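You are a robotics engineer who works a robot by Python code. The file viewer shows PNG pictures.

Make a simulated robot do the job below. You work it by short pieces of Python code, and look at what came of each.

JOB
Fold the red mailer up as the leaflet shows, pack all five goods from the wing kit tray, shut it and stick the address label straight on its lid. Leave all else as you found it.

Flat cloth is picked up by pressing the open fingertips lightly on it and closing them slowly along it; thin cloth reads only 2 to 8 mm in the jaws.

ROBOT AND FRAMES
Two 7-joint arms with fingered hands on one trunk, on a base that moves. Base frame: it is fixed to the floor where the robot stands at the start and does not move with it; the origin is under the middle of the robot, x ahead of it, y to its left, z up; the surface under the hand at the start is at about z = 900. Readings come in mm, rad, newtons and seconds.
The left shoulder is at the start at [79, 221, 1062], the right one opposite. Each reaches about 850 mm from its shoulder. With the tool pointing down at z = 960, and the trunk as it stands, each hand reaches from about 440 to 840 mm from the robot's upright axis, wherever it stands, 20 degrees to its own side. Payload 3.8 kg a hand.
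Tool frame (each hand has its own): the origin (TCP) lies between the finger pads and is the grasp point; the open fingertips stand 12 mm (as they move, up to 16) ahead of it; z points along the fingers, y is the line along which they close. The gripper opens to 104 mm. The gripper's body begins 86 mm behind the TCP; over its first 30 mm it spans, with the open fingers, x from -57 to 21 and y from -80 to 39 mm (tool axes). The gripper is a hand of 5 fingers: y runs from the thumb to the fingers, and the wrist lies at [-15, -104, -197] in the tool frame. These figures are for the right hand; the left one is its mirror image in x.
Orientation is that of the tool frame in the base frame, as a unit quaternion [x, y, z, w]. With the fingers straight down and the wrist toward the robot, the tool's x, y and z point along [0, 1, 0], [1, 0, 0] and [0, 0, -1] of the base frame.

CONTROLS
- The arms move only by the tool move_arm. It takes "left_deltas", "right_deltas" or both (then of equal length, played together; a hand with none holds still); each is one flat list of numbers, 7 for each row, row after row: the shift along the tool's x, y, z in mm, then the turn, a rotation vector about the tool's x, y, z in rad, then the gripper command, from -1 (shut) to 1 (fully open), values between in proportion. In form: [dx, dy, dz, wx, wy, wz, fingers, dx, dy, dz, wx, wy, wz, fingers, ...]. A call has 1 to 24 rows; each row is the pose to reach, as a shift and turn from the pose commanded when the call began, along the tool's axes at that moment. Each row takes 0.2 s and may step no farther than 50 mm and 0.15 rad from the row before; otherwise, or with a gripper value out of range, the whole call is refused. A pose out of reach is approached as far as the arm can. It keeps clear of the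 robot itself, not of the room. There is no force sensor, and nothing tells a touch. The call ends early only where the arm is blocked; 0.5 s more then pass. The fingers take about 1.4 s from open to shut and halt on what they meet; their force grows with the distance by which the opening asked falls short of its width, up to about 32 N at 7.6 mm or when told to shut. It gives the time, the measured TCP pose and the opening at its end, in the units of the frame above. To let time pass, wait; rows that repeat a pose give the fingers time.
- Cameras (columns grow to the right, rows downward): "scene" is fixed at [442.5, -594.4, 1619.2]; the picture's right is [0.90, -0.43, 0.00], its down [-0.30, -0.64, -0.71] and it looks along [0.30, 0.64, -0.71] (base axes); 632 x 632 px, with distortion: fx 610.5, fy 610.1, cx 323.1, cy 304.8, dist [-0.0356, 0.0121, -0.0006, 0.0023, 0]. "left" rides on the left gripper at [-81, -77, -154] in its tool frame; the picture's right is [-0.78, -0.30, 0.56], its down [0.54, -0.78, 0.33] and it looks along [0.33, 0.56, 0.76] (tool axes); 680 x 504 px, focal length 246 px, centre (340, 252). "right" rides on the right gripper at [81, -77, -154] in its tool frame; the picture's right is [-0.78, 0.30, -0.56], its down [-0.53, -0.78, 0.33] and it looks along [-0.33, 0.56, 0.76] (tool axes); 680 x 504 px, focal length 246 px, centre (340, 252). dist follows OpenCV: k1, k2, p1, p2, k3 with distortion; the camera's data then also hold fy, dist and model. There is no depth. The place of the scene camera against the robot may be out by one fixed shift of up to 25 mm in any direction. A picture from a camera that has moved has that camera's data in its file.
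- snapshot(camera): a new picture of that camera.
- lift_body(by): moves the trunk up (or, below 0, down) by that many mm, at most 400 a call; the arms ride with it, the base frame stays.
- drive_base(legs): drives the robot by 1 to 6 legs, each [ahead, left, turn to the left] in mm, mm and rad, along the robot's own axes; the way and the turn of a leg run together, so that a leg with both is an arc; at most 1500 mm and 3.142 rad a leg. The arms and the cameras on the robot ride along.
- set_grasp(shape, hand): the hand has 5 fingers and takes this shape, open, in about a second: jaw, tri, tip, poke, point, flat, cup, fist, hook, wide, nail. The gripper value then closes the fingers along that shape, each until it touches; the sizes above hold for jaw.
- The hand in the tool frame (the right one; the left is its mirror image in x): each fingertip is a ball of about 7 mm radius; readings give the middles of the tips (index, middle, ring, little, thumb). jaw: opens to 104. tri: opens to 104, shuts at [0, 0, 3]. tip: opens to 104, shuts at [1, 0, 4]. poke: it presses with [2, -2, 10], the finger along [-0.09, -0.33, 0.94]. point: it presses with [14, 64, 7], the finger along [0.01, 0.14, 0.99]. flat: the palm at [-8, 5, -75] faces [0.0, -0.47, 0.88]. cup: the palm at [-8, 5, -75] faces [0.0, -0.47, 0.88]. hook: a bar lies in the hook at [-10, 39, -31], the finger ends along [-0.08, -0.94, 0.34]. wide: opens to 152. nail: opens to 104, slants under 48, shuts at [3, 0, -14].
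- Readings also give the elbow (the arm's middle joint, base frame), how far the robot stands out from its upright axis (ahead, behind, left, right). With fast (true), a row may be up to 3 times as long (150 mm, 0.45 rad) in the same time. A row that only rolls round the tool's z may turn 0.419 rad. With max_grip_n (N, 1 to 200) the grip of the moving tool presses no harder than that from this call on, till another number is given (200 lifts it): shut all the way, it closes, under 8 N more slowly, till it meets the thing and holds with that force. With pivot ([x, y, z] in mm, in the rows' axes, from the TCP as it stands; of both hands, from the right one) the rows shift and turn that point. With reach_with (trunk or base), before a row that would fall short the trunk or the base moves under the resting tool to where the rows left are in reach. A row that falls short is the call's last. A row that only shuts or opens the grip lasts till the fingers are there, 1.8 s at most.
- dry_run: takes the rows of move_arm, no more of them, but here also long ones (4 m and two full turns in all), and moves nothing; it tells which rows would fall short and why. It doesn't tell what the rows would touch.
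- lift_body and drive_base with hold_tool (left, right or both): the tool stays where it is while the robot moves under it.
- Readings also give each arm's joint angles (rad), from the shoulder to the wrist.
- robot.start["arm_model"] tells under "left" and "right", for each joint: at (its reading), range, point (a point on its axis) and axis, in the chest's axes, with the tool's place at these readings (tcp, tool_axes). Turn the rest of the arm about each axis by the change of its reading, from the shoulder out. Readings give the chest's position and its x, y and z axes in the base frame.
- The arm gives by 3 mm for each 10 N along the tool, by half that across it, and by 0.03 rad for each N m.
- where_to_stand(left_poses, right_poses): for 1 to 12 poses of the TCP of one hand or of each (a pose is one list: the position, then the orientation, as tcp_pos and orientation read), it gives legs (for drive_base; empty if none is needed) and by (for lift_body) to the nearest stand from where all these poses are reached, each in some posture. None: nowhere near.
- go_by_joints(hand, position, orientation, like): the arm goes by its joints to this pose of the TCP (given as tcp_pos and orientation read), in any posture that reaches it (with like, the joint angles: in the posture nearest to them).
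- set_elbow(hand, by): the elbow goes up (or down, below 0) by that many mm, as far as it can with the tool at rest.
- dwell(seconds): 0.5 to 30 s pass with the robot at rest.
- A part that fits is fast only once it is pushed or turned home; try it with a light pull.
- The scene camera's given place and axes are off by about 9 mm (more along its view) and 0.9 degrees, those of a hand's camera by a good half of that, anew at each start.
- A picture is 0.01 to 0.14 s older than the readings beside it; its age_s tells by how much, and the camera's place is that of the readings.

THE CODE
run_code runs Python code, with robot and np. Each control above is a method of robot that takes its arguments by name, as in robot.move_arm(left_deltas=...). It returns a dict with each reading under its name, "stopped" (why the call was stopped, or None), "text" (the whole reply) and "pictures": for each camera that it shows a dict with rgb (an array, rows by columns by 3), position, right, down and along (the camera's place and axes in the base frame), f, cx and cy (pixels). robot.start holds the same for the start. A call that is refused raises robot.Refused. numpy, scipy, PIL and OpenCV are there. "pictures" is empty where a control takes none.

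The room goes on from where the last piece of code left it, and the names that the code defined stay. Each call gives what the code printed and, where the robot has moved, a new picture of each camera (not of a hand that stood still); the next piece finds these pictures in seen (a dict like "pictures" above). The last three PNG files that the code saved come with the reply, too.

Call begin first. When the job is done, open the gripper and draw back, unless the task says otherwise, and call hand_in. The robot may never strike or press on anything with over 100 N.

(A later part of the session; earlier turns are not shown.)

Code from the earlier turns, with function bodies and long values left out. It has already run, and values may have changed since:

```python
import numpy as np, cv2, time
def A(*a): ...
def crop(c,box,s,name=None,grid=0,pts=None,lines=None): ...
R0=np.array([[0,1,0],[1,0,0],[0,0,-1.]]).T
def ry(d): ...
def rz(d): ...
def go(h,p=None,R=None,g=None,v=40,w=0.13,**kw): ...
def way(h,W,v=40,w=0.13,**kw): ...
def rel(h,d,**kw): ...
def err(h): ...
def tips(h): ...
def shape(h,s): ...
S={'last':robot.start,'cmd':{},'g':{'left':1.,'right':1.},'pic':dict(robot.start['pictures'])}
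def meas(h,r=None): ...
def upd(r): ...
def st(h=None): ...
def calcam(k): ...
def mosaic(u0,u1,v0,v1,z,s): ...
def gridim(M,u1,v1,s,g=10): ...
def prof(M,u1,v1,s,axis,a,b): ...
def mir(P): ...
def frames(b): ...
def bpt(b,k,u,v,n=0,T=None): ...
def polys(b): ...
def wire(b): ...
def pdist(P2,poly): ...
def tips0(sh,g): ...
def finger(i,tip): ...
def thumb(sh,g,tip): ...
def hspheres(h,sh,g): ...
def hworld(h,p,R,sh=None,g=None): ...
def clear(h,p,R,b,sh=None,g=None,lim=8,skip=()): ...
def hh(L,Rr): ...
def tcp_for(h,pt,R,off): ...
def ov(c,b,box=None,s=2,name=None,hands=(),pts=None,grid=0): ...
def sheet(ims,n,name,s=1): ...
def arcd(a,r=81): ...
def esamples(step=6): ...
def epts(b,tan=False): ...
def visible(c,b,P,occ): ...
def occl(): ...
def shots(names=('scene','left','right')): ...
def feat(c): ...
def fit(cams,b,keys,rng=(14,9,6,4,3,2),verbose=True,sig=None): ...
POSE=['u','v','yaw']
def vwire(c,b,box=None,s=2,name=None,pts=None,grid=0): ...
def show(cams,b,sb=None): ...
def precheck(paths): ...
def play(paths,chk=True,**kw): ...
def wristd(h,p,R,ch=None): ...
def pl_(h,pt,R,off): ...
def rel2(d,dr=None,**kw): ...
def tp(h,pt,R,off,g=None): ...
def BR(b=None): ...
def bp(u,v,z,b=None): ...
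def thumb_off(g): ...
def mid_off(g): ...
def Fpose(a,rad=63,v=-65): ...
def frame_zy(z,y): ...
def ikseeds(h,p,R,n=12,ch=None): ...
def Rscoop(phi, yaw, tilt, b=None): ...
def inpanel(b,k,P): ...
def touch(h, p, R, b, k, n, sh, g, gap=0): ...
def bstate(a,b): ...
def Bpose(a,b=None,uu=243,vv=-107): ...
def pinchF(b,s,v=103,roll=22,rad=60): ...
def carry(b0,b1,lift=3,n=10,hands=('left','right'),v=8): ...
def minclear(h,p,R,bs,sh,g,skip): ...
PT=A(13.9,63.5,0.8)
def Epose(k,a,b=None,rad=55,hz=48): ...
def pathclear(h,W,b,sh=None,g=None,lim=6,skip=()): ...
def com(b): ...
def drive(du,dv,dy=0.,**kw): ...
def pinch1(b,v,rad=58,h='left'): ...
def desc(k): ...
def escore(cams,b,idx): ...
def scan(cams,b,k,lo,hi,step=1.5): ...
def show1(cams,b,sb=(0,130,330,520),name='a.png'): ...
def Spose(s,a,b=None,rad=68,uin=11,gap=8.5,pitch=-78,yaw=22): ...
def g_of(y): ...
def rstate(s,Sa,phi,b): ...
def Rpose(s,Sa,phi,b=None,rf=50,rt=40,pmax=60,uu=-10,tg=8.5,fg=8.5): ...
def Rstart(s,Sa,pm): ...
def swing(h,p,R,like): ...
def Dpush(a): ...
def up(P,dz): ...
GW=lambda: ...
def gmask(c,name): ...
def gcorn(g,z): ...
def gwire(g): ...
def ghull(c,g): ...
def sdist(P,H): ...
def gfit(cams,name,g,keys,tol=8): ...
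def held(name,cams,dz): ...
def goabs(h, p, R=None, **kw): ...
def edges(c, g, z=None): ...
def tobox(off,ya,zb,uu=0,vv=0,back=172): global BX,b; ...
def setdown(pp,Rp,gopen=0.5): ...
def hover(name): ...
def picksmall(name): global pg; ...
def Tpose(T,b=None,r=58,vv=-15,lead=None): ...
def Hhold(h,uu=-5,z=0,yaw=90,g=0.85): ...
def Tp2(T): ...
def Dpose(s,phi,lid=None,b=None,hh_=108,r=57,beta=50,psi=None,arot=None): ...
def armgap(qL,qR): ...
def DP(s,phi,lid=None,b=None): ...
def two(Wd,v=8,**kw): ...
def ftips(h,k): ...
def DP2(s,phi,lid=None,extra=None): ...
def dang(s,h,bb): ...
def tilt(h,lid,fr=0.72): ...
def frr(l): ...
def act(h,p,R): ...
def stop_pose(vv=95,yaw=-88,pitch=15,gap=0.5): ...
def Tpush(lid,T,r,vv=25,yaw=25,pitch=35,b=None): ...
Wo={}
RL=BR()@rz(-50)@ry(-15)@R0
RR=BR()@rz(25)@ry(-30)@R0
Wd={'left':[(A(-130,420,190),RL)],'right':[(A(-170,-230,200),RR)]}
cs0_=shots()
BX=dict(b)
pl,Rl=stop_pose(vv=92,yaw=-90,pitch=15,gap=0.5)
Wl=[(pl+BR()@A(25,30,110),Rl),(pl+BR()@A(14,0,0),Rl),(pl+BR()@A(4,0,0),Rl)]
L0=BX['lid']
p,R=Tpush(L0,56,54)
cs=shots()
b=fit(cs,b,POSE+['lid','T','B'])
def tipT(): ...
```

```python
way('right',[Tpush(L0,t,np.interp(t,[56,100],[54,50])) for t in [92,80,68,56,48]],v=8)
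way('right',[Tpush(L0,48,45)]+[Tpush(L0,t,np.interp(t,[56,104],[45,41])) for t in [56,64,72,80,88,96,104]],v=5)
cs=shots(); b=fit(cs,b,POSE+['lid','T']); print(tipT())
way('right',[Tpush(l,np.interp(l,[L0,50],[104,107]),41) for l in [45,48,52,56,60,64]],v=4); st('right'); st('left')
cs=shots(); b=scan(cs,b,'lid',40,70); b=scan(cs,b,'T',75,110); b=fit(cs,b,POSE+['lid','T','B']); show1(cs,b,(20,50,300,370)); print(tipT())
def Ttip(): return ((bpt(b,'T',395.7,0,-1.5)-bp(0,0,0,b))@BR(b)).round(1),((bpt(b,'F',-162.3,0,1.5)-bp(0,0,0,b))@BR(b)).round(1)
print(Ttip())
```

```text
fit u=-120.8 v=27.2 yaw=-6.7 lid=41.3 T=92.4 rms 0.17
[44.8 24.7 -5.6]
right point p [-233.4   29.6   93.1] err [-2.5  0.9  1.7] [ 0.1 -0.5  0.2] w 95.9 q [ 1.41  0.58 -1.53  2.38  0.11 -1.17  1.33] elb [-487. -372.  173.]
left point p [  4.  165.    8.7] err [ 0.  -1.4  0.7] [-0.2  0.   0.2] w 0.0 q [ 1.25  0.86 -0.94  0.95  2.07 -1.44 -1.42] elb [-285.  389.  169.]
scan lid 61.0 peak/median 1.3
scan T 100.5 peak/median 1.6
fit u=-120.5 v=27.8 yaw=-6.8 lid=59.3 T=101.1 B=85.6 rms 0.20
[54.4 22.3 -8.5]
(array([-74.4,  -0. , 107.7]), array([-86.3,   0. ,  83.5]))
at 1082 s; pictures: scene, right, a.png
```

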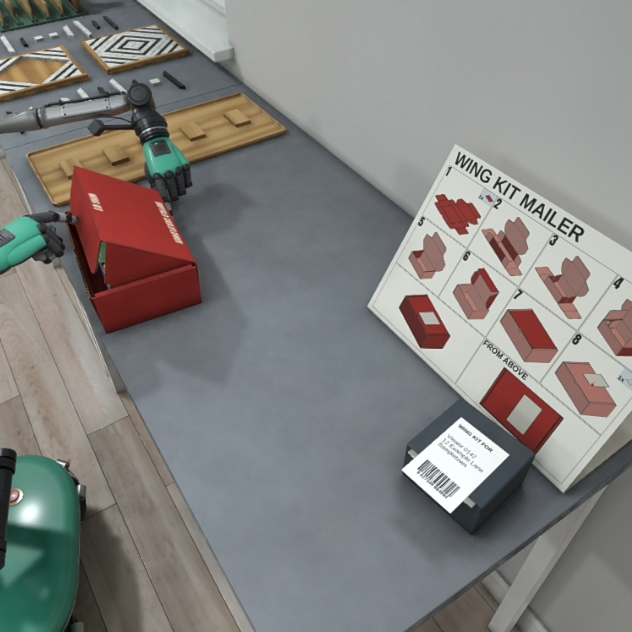

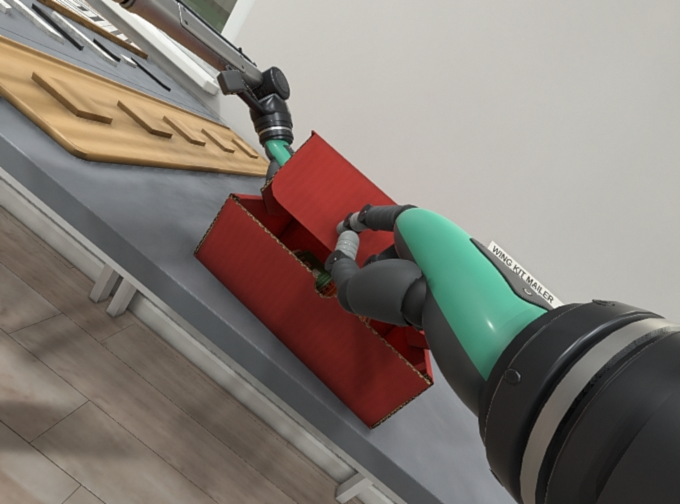

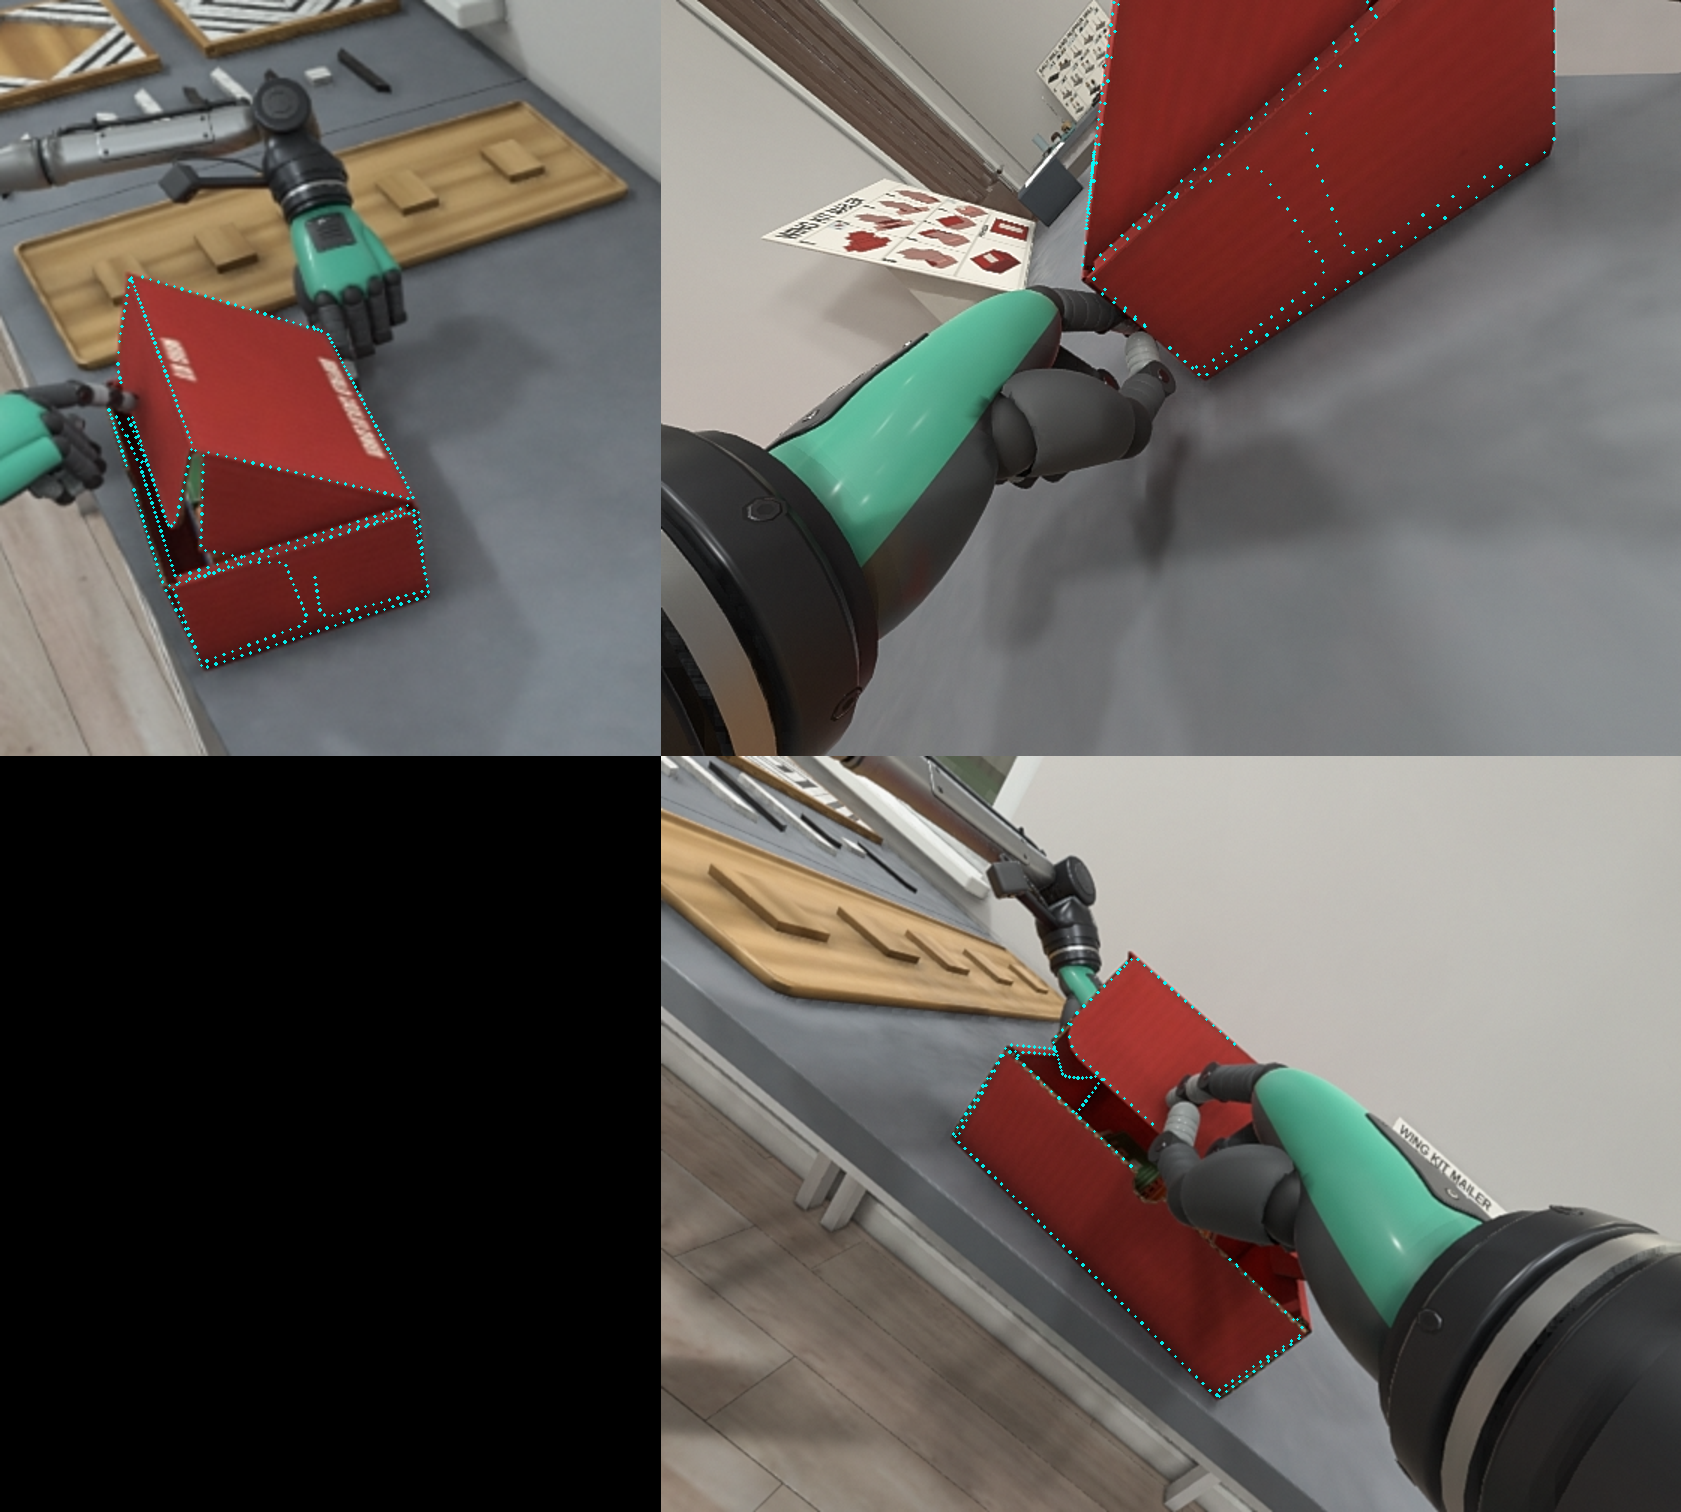

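```python
BX=dict(b)
def Lpush(lid,hh_=115,vv=62,gap=0,b=None):
    b=b or BX; R=BR(b)@rz(-80)@ry(-12)@R0
    return tcp_for('left',bpt(dict(b,lid=lid),'lid',162.3+hh_,vv,-8-gap),R,PT),R
p,R=Lpush(b['lid'],gap=12); pc,Rc=S['cmd']['left']
Wl=[(pc+BR()@A(16,0,0),Rc),(pc+BR()@A(20,20,150),Rc),(p+A(0,0,35),R),(p,R)]
print(pathclear('left',Wl[1:],BX,'point',1,lim=14),hh((p,R,'point',1),meas('right')+('point',1)))
for l in [60,75,94]: print(clear('left',*Lpush(l),dict(BX,lid=l),'point',1,lim=15))
go('left',*Wl[0],v=5); way('left',Wl[1:],v=22); go('left',*Lpush(b['lid'],gap=0),v=4); st('left'); st('right')
cs=shots(); b=fit(cs,b,POSE+['lid','T','B']); show1(cs,b,(20,50,300,370)); print(tipT(),Ttip())
```

```text
{'B': ('th3', 0.4, '0/23'), 'lid': ('idx1', 1.2, '0/23'), 'eBL': ('th3', 0.4, '0/23'), 'SL': ('th3', 0.8, '0/23'), 'PL': ('th3', 8.7, '2/23'), 'IL': ('th3', 8.5, '0/23'), 'DL': ('idx1', 3.3, '0/23')} (78.3, 'idx3', 'idx3')
{'lid': ('idx3', -0.0), 'DL': ('th2', 8.5)}
{'lid': ('idx3', -0.0), 'DL': ('th2', 13.8)}
{'lid': ('idx3', -0.0)}
left point p [-104.9  150.4  144.5] err [ 0.1 -2.2  0.9] [ 0.1 -0.1  0.2] w 0.0 q [ 1.27  1.3  -0.87  1.75  2.09 -1.24 -0.79] elb [-352.  485.  226.]
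right point p [-233.4   28.3   93.5] err [-2.5 -0.4  2.1] [-0.1 -0.3  0.2] w 0.1 q [ 1.4   0.58 -1.53  2.37  0.11 -1.17  1.33] elb [-486. -369.  171.]
fit u=-120.6 v=27.6 yaw=-6.7 lid=58.5 T=101.9 B=85.4 rms 0.19
[55.2 22.1 -8.8] (array([-72.8,   0. , 110. ]), array([-86.3,   0. ,  83.5]))
at 1088 s; pictures: scene, right, left, a.png
```

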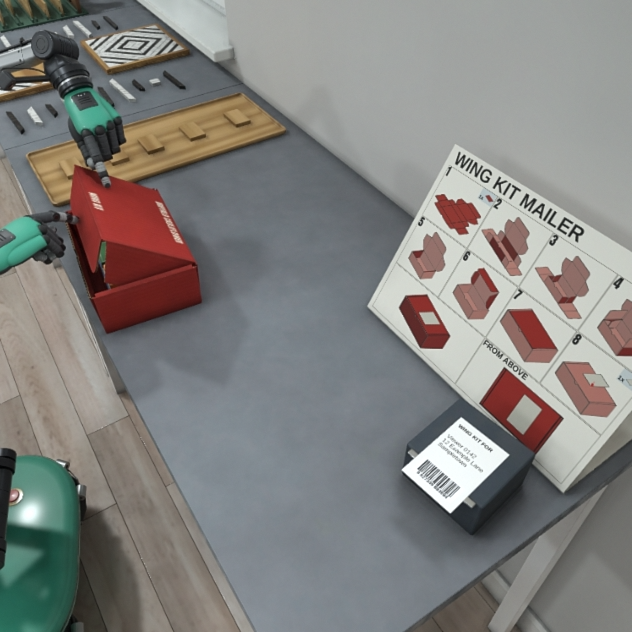

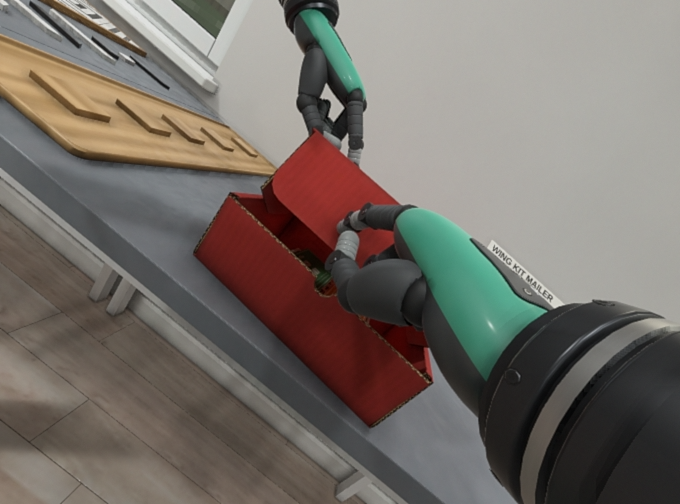

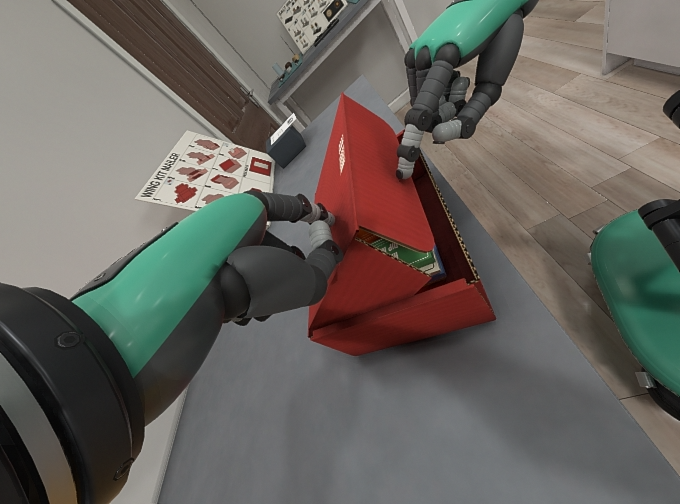

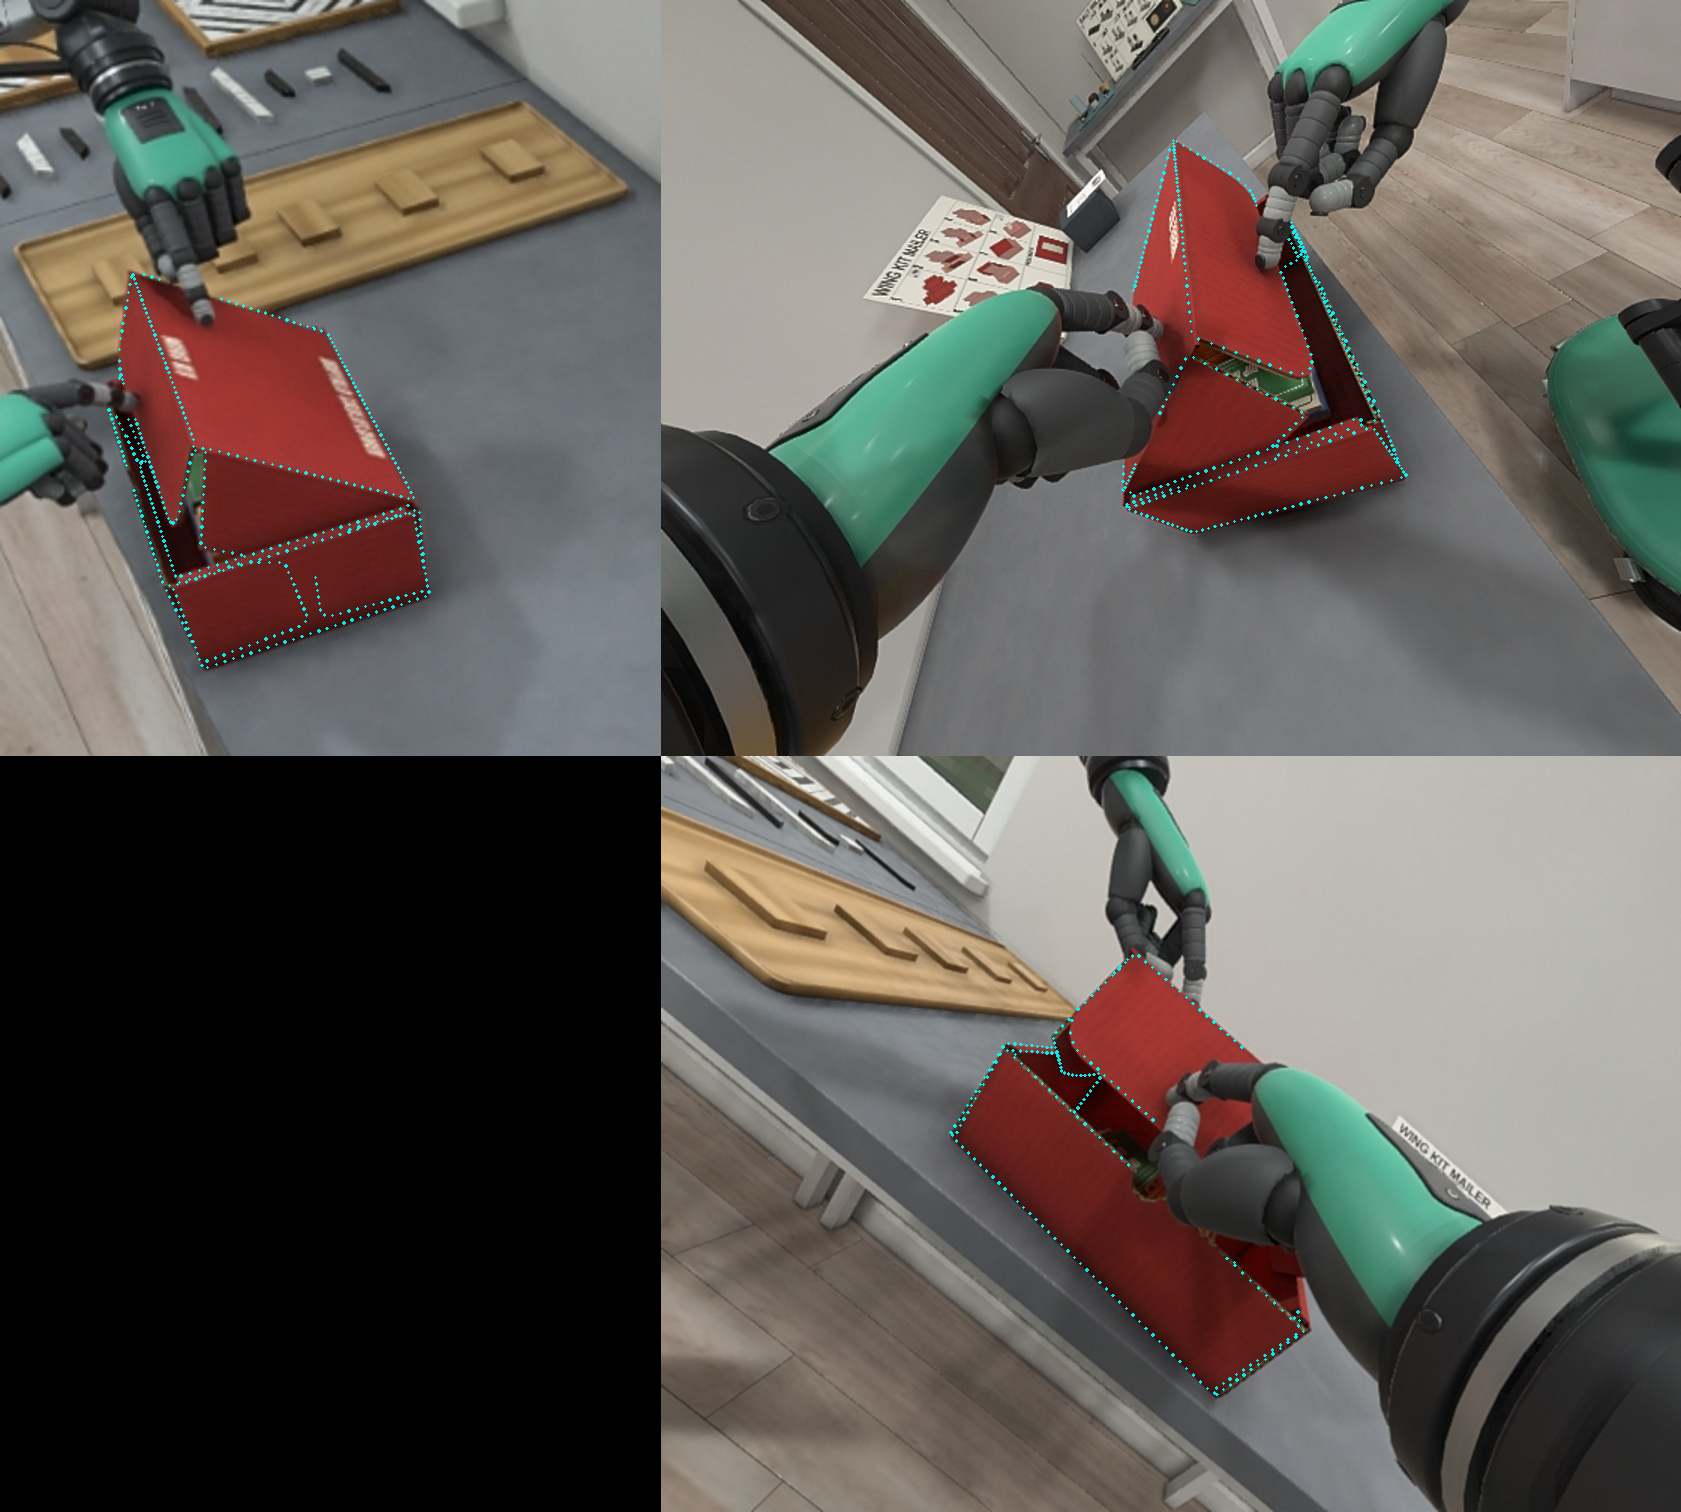

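```python
BX=dict(b); pR,RR=S['cmd']['right']; f0=bpt(BX,'T',321.5+55,22,-8.5)
def Rf(l,T,r): return pR+bpt(dict(BX,lid=l,T=T),'T',321.5+r,22,-8.5)-f0,RR
seq=[(58.5,101,55,3),(62,99,54,3),(66,98,53,3),(70,97.5,52,3),(73.5,97,50,3)]
two({'left':[Lpush(l+e) for l,T,r,e in seq],'right':[Rf(l,T,r) for l,T,r,e in seq]},v=3); st('left'); st('right')
cs=shots(); b=scan(cs,dict(b,T=97),'lid',60,82); b=fit(cs,b,POSE+['lid','T','B','F']); show1(cs,b,(20,100,300,370)); print(tipT(),Ttip())
```

```text
left point p [-122.3  152.6  115.6] err [-0.1 -1.8  1.4] [-0.2 -0.1  0.2] w 95.9 q [ 1.18  1.37 -0.88  1.84  2.13 -1.14 -0.83] elb [-369.  499.  227.]
right point p [-241.9   29.7   56.3] err [-1.  -0.2  1.1] [-0.2 -0.2  0.2] w 0.1 q [ 1.33  0.59 -1.61  2.37 -0.03 -1.16  1.37] elb [-494. -369.  155.]
scan lid 75.0 peak/median 1.2
fit u=-121.2 v=27.1 yaw=-6.4 lid=74.6 T=98.2 B=85.4 F=81.9 rms 0.19
[48.6 24.7 -8.5] (array([-78.6,   0. ,  65.4]), array([-91.2,  -0. ,  83. ]))
at 1092 s; pictures: scene, right, left, a.png
```

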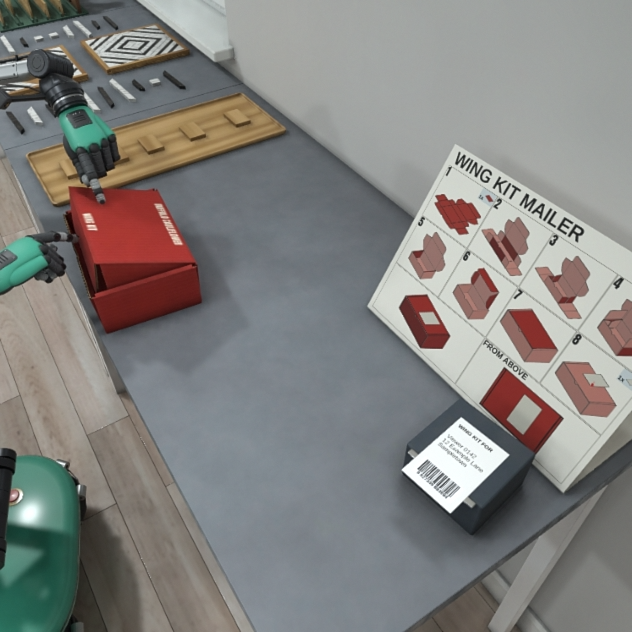

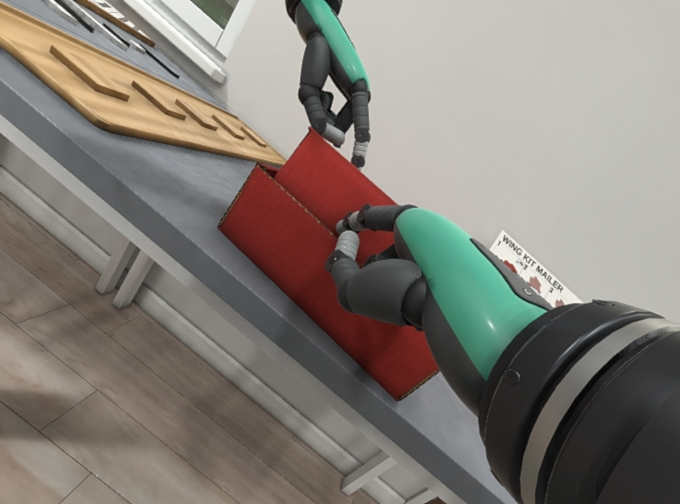

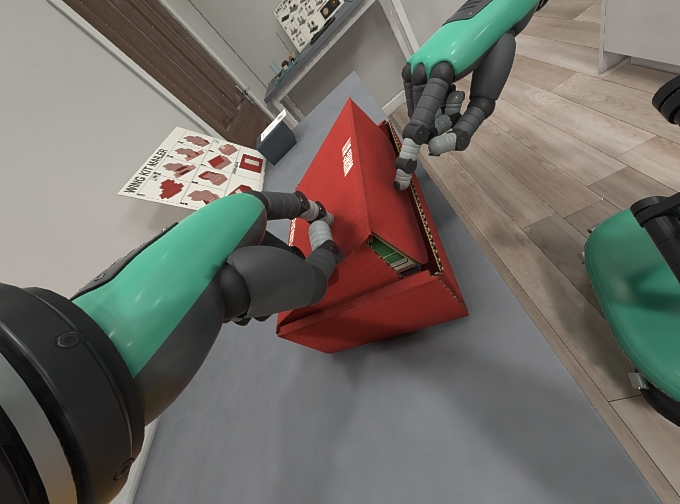

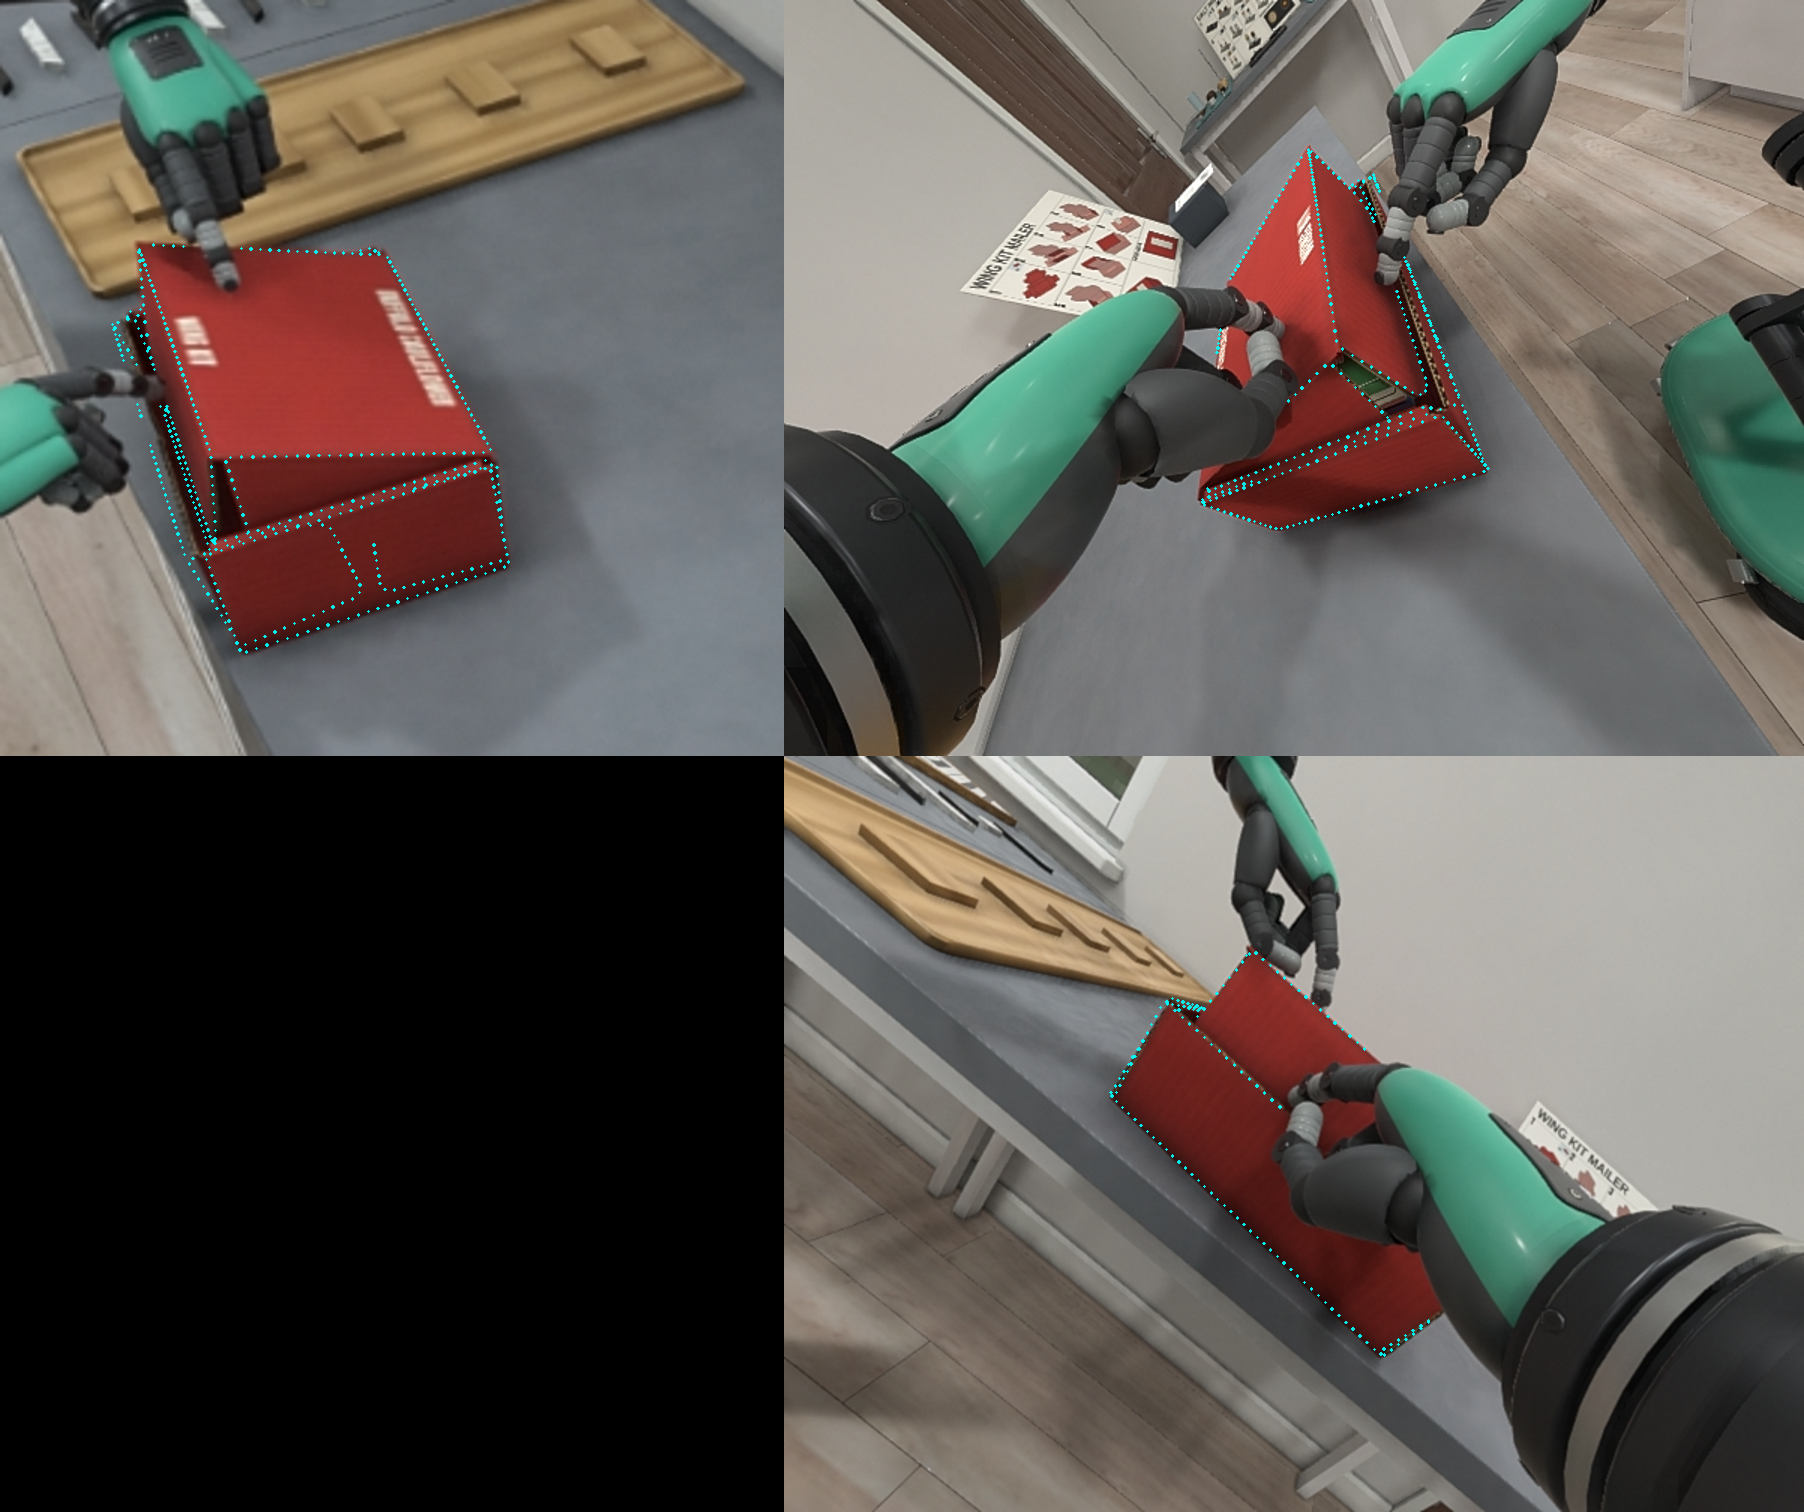

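```python
b['F']=85.3; BX=dict(b)
rel('right',BR()@A(-14,0,4),v=3); rel('right',BR()@A(-6,-10,70),v=15)
cs=shots(); b=fit(cs,b,POSE+['lid','T']); print(Ttip())
def Rpush(lid,hh_=135,vv=-55,gap=0,b=None):
    b=b or BX; R=BR(b)@rz(30)@ry(-15)@R0
    return tcp_for('right',bpt(dict(b,lid=lid),'lid',162.3+hh_,vv,-8-gap),R,PT),R
p,R=Rpush(b['lid'],gap=20); print(pathclear('right',[(p+A(-20,0,15),R),(p,R)],b,'point',1,lim=20),hh(meas('left')+('point',1),(p,R,'point',1)))
way('right',[(p+A(-20,0,15),R),(p,R)],v=20); go('right',*Rpush(76.5),v=5)
two({'left':[Lpush(l) for l in [80,84,88,92,95.5]],'right':[Rpush(l) for l in [80,84,88,92,95.5]]},v=3); st('left'); st('right')
cs=shots(); b=scan(cs,dict(b,T=88),'lid',80,100,0.7); b=fit(cs,b,POSE+['lid','B']); show1(cs,b,(20,100,300,370)); print(Ttip())
```

```text
fit u=-121.3 v=27.5 yaw=-6.4 lid=74.8 T=92.1 rms 0.18
(array([-86.1,   0. ,  66.9]), array([-86.4,  -0. ,  83.5]))
{} (105.4, 'idx3', 'idx3')
left point p [-132.3  154.    77.9] err [-0.7 -0.8  0.8] [ 0.  -0.  -0.2] w 95.7 q [ 1.14  1.42 -0.96  1.89  2.14 -1.04 -0.89] elb [-378.  506.  227.]
right point p [-226.7  -58.7   74.8] err [-1.3  0.9  1.3] [ 0.  -0.3  0.3] w 95.9 q [ 1.54  0.81 -1.43  2.26  0.83 -0.98  0.87] elb [-532. -413.  212.]
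scan lid 81.4 peak/median 1.5
fit u=-121.4 v=28.1 yaw=-6.5 lid=83.0 B=86.0 rms 0.22
(array([-87.5,  -0. ,  41.9]), array([-86.4,  -0. ,  83.5]))
at 1102 s; pictures: scene, right, left, a.png
```

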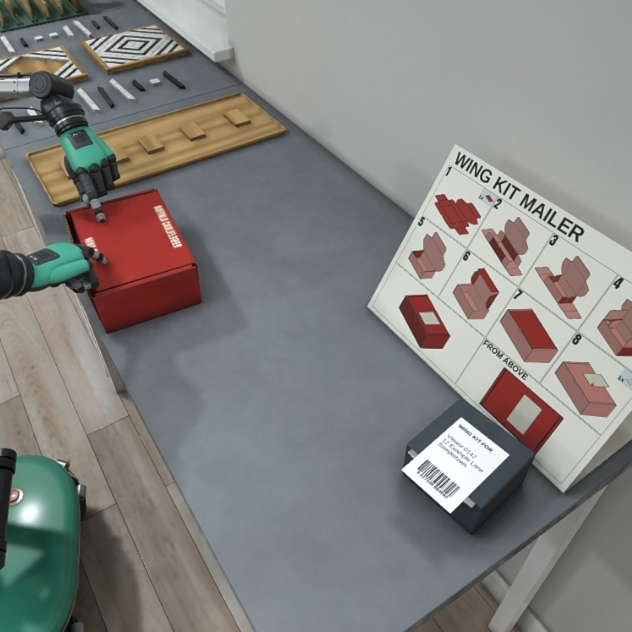

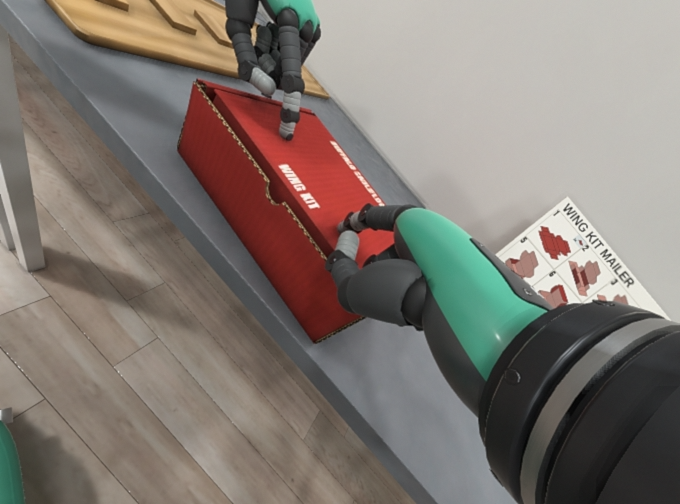

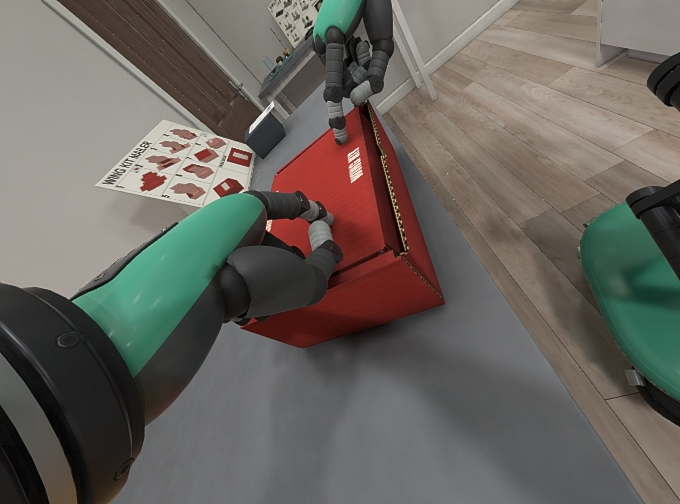

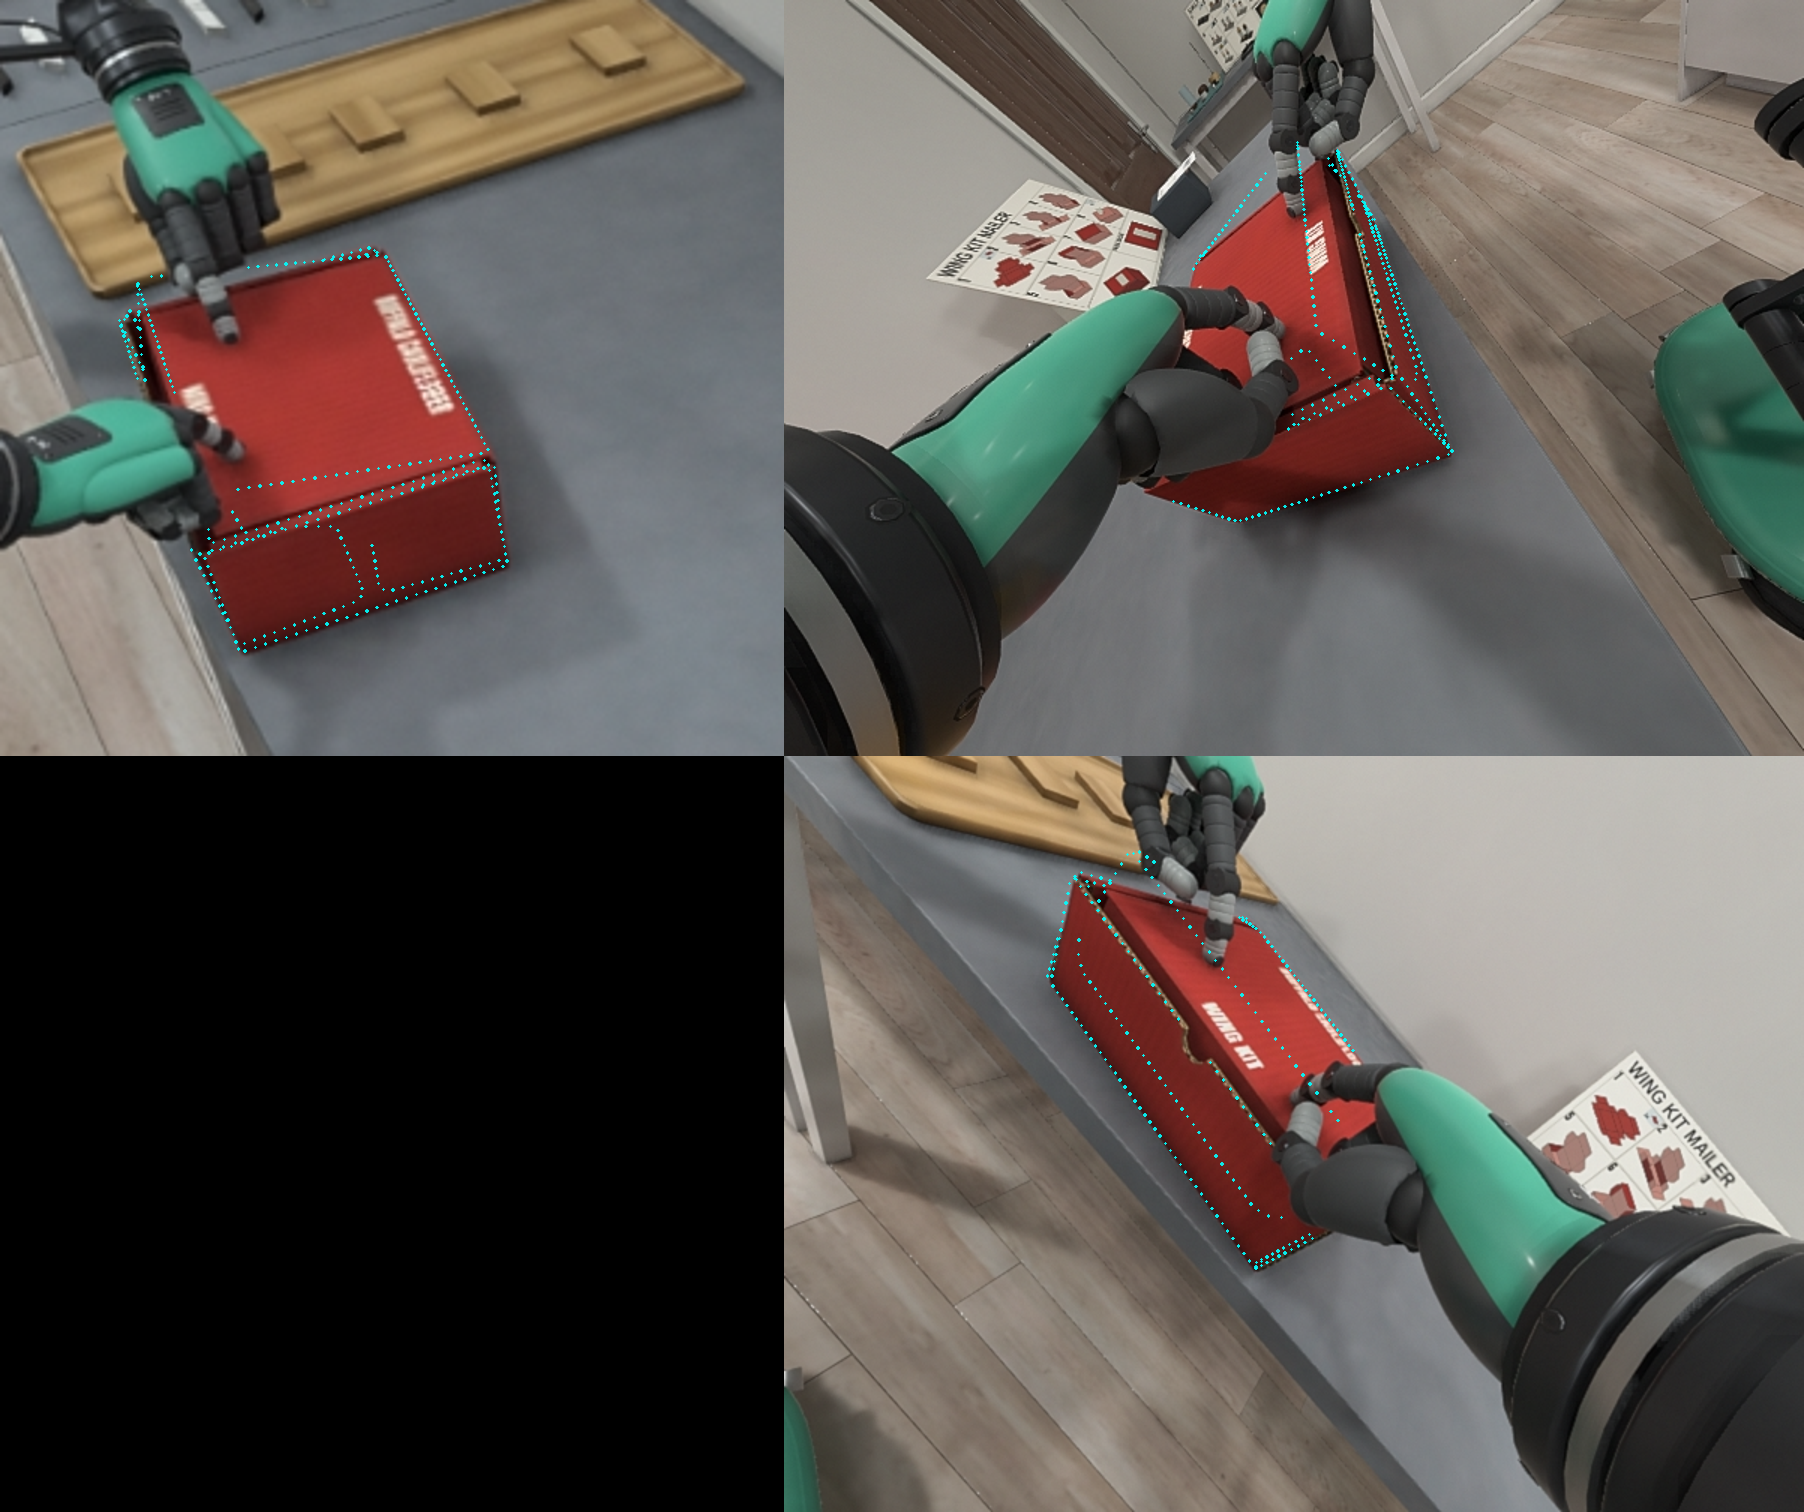

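```python
b=fit(cs,dict(b,lid=94.5,T=84,B=85.4),POSE+['lid','B'],rng=(4,3,2)); print(tips('left')[0],tips('right')[0])
for i in range(2):
    rel2((0,0,-1.5),v=2); print(err('left')[0],err('right')[0],tips('left')[0].round(1),tips('right')[0].round(1))
upd(robot.dwell(seconds=1.5))
cs=shots(); b=fit(cs,b,POSE+['lid','B'],rng=(4,3,2))
rel2((0,0,10),v=3); rel2((0,0,40),v=15); upd(robot.dwell(seconds=2))
cs=shots(); b=fit(cs,b,POSE+['lid','B'],rng=(5,4,3,2)); show1(cs,b,(20,150,240,370))
sheet([crop(cs[1],(230,60,480,380),2.8),crop(cs[2],(150,60,420,380),2.8)],2,'b.png')
```

```text
fit u=-121.4 v=27.9 yaw=-6.5 lid=94.2 B=85.6 rms 0.24
[-143.01    91.857   90.824] [-176.405  -22.474   91.404]
[-0.3 -0.9 -0.2] [-1.3  1.5  0.9] [-142.3   93.    88.9] [-176.8  -21.1   89.4]
[-0.7 -0.2  0.7] [-2.   1.4  1.5] [-143.1   92.3   87.4] [-177.5  -21.8   88.7]
fit u=-121.9 v=27.6 yaw=-6.4 lid=95.1 B=85.6 rms 0.24
fit u=-121.4 v=27.8 yaw=-6.4 lid=95.9 B=85.7 rms 0.24
at 1109 s; pictures: scene, right, left, a.png, b.png
```

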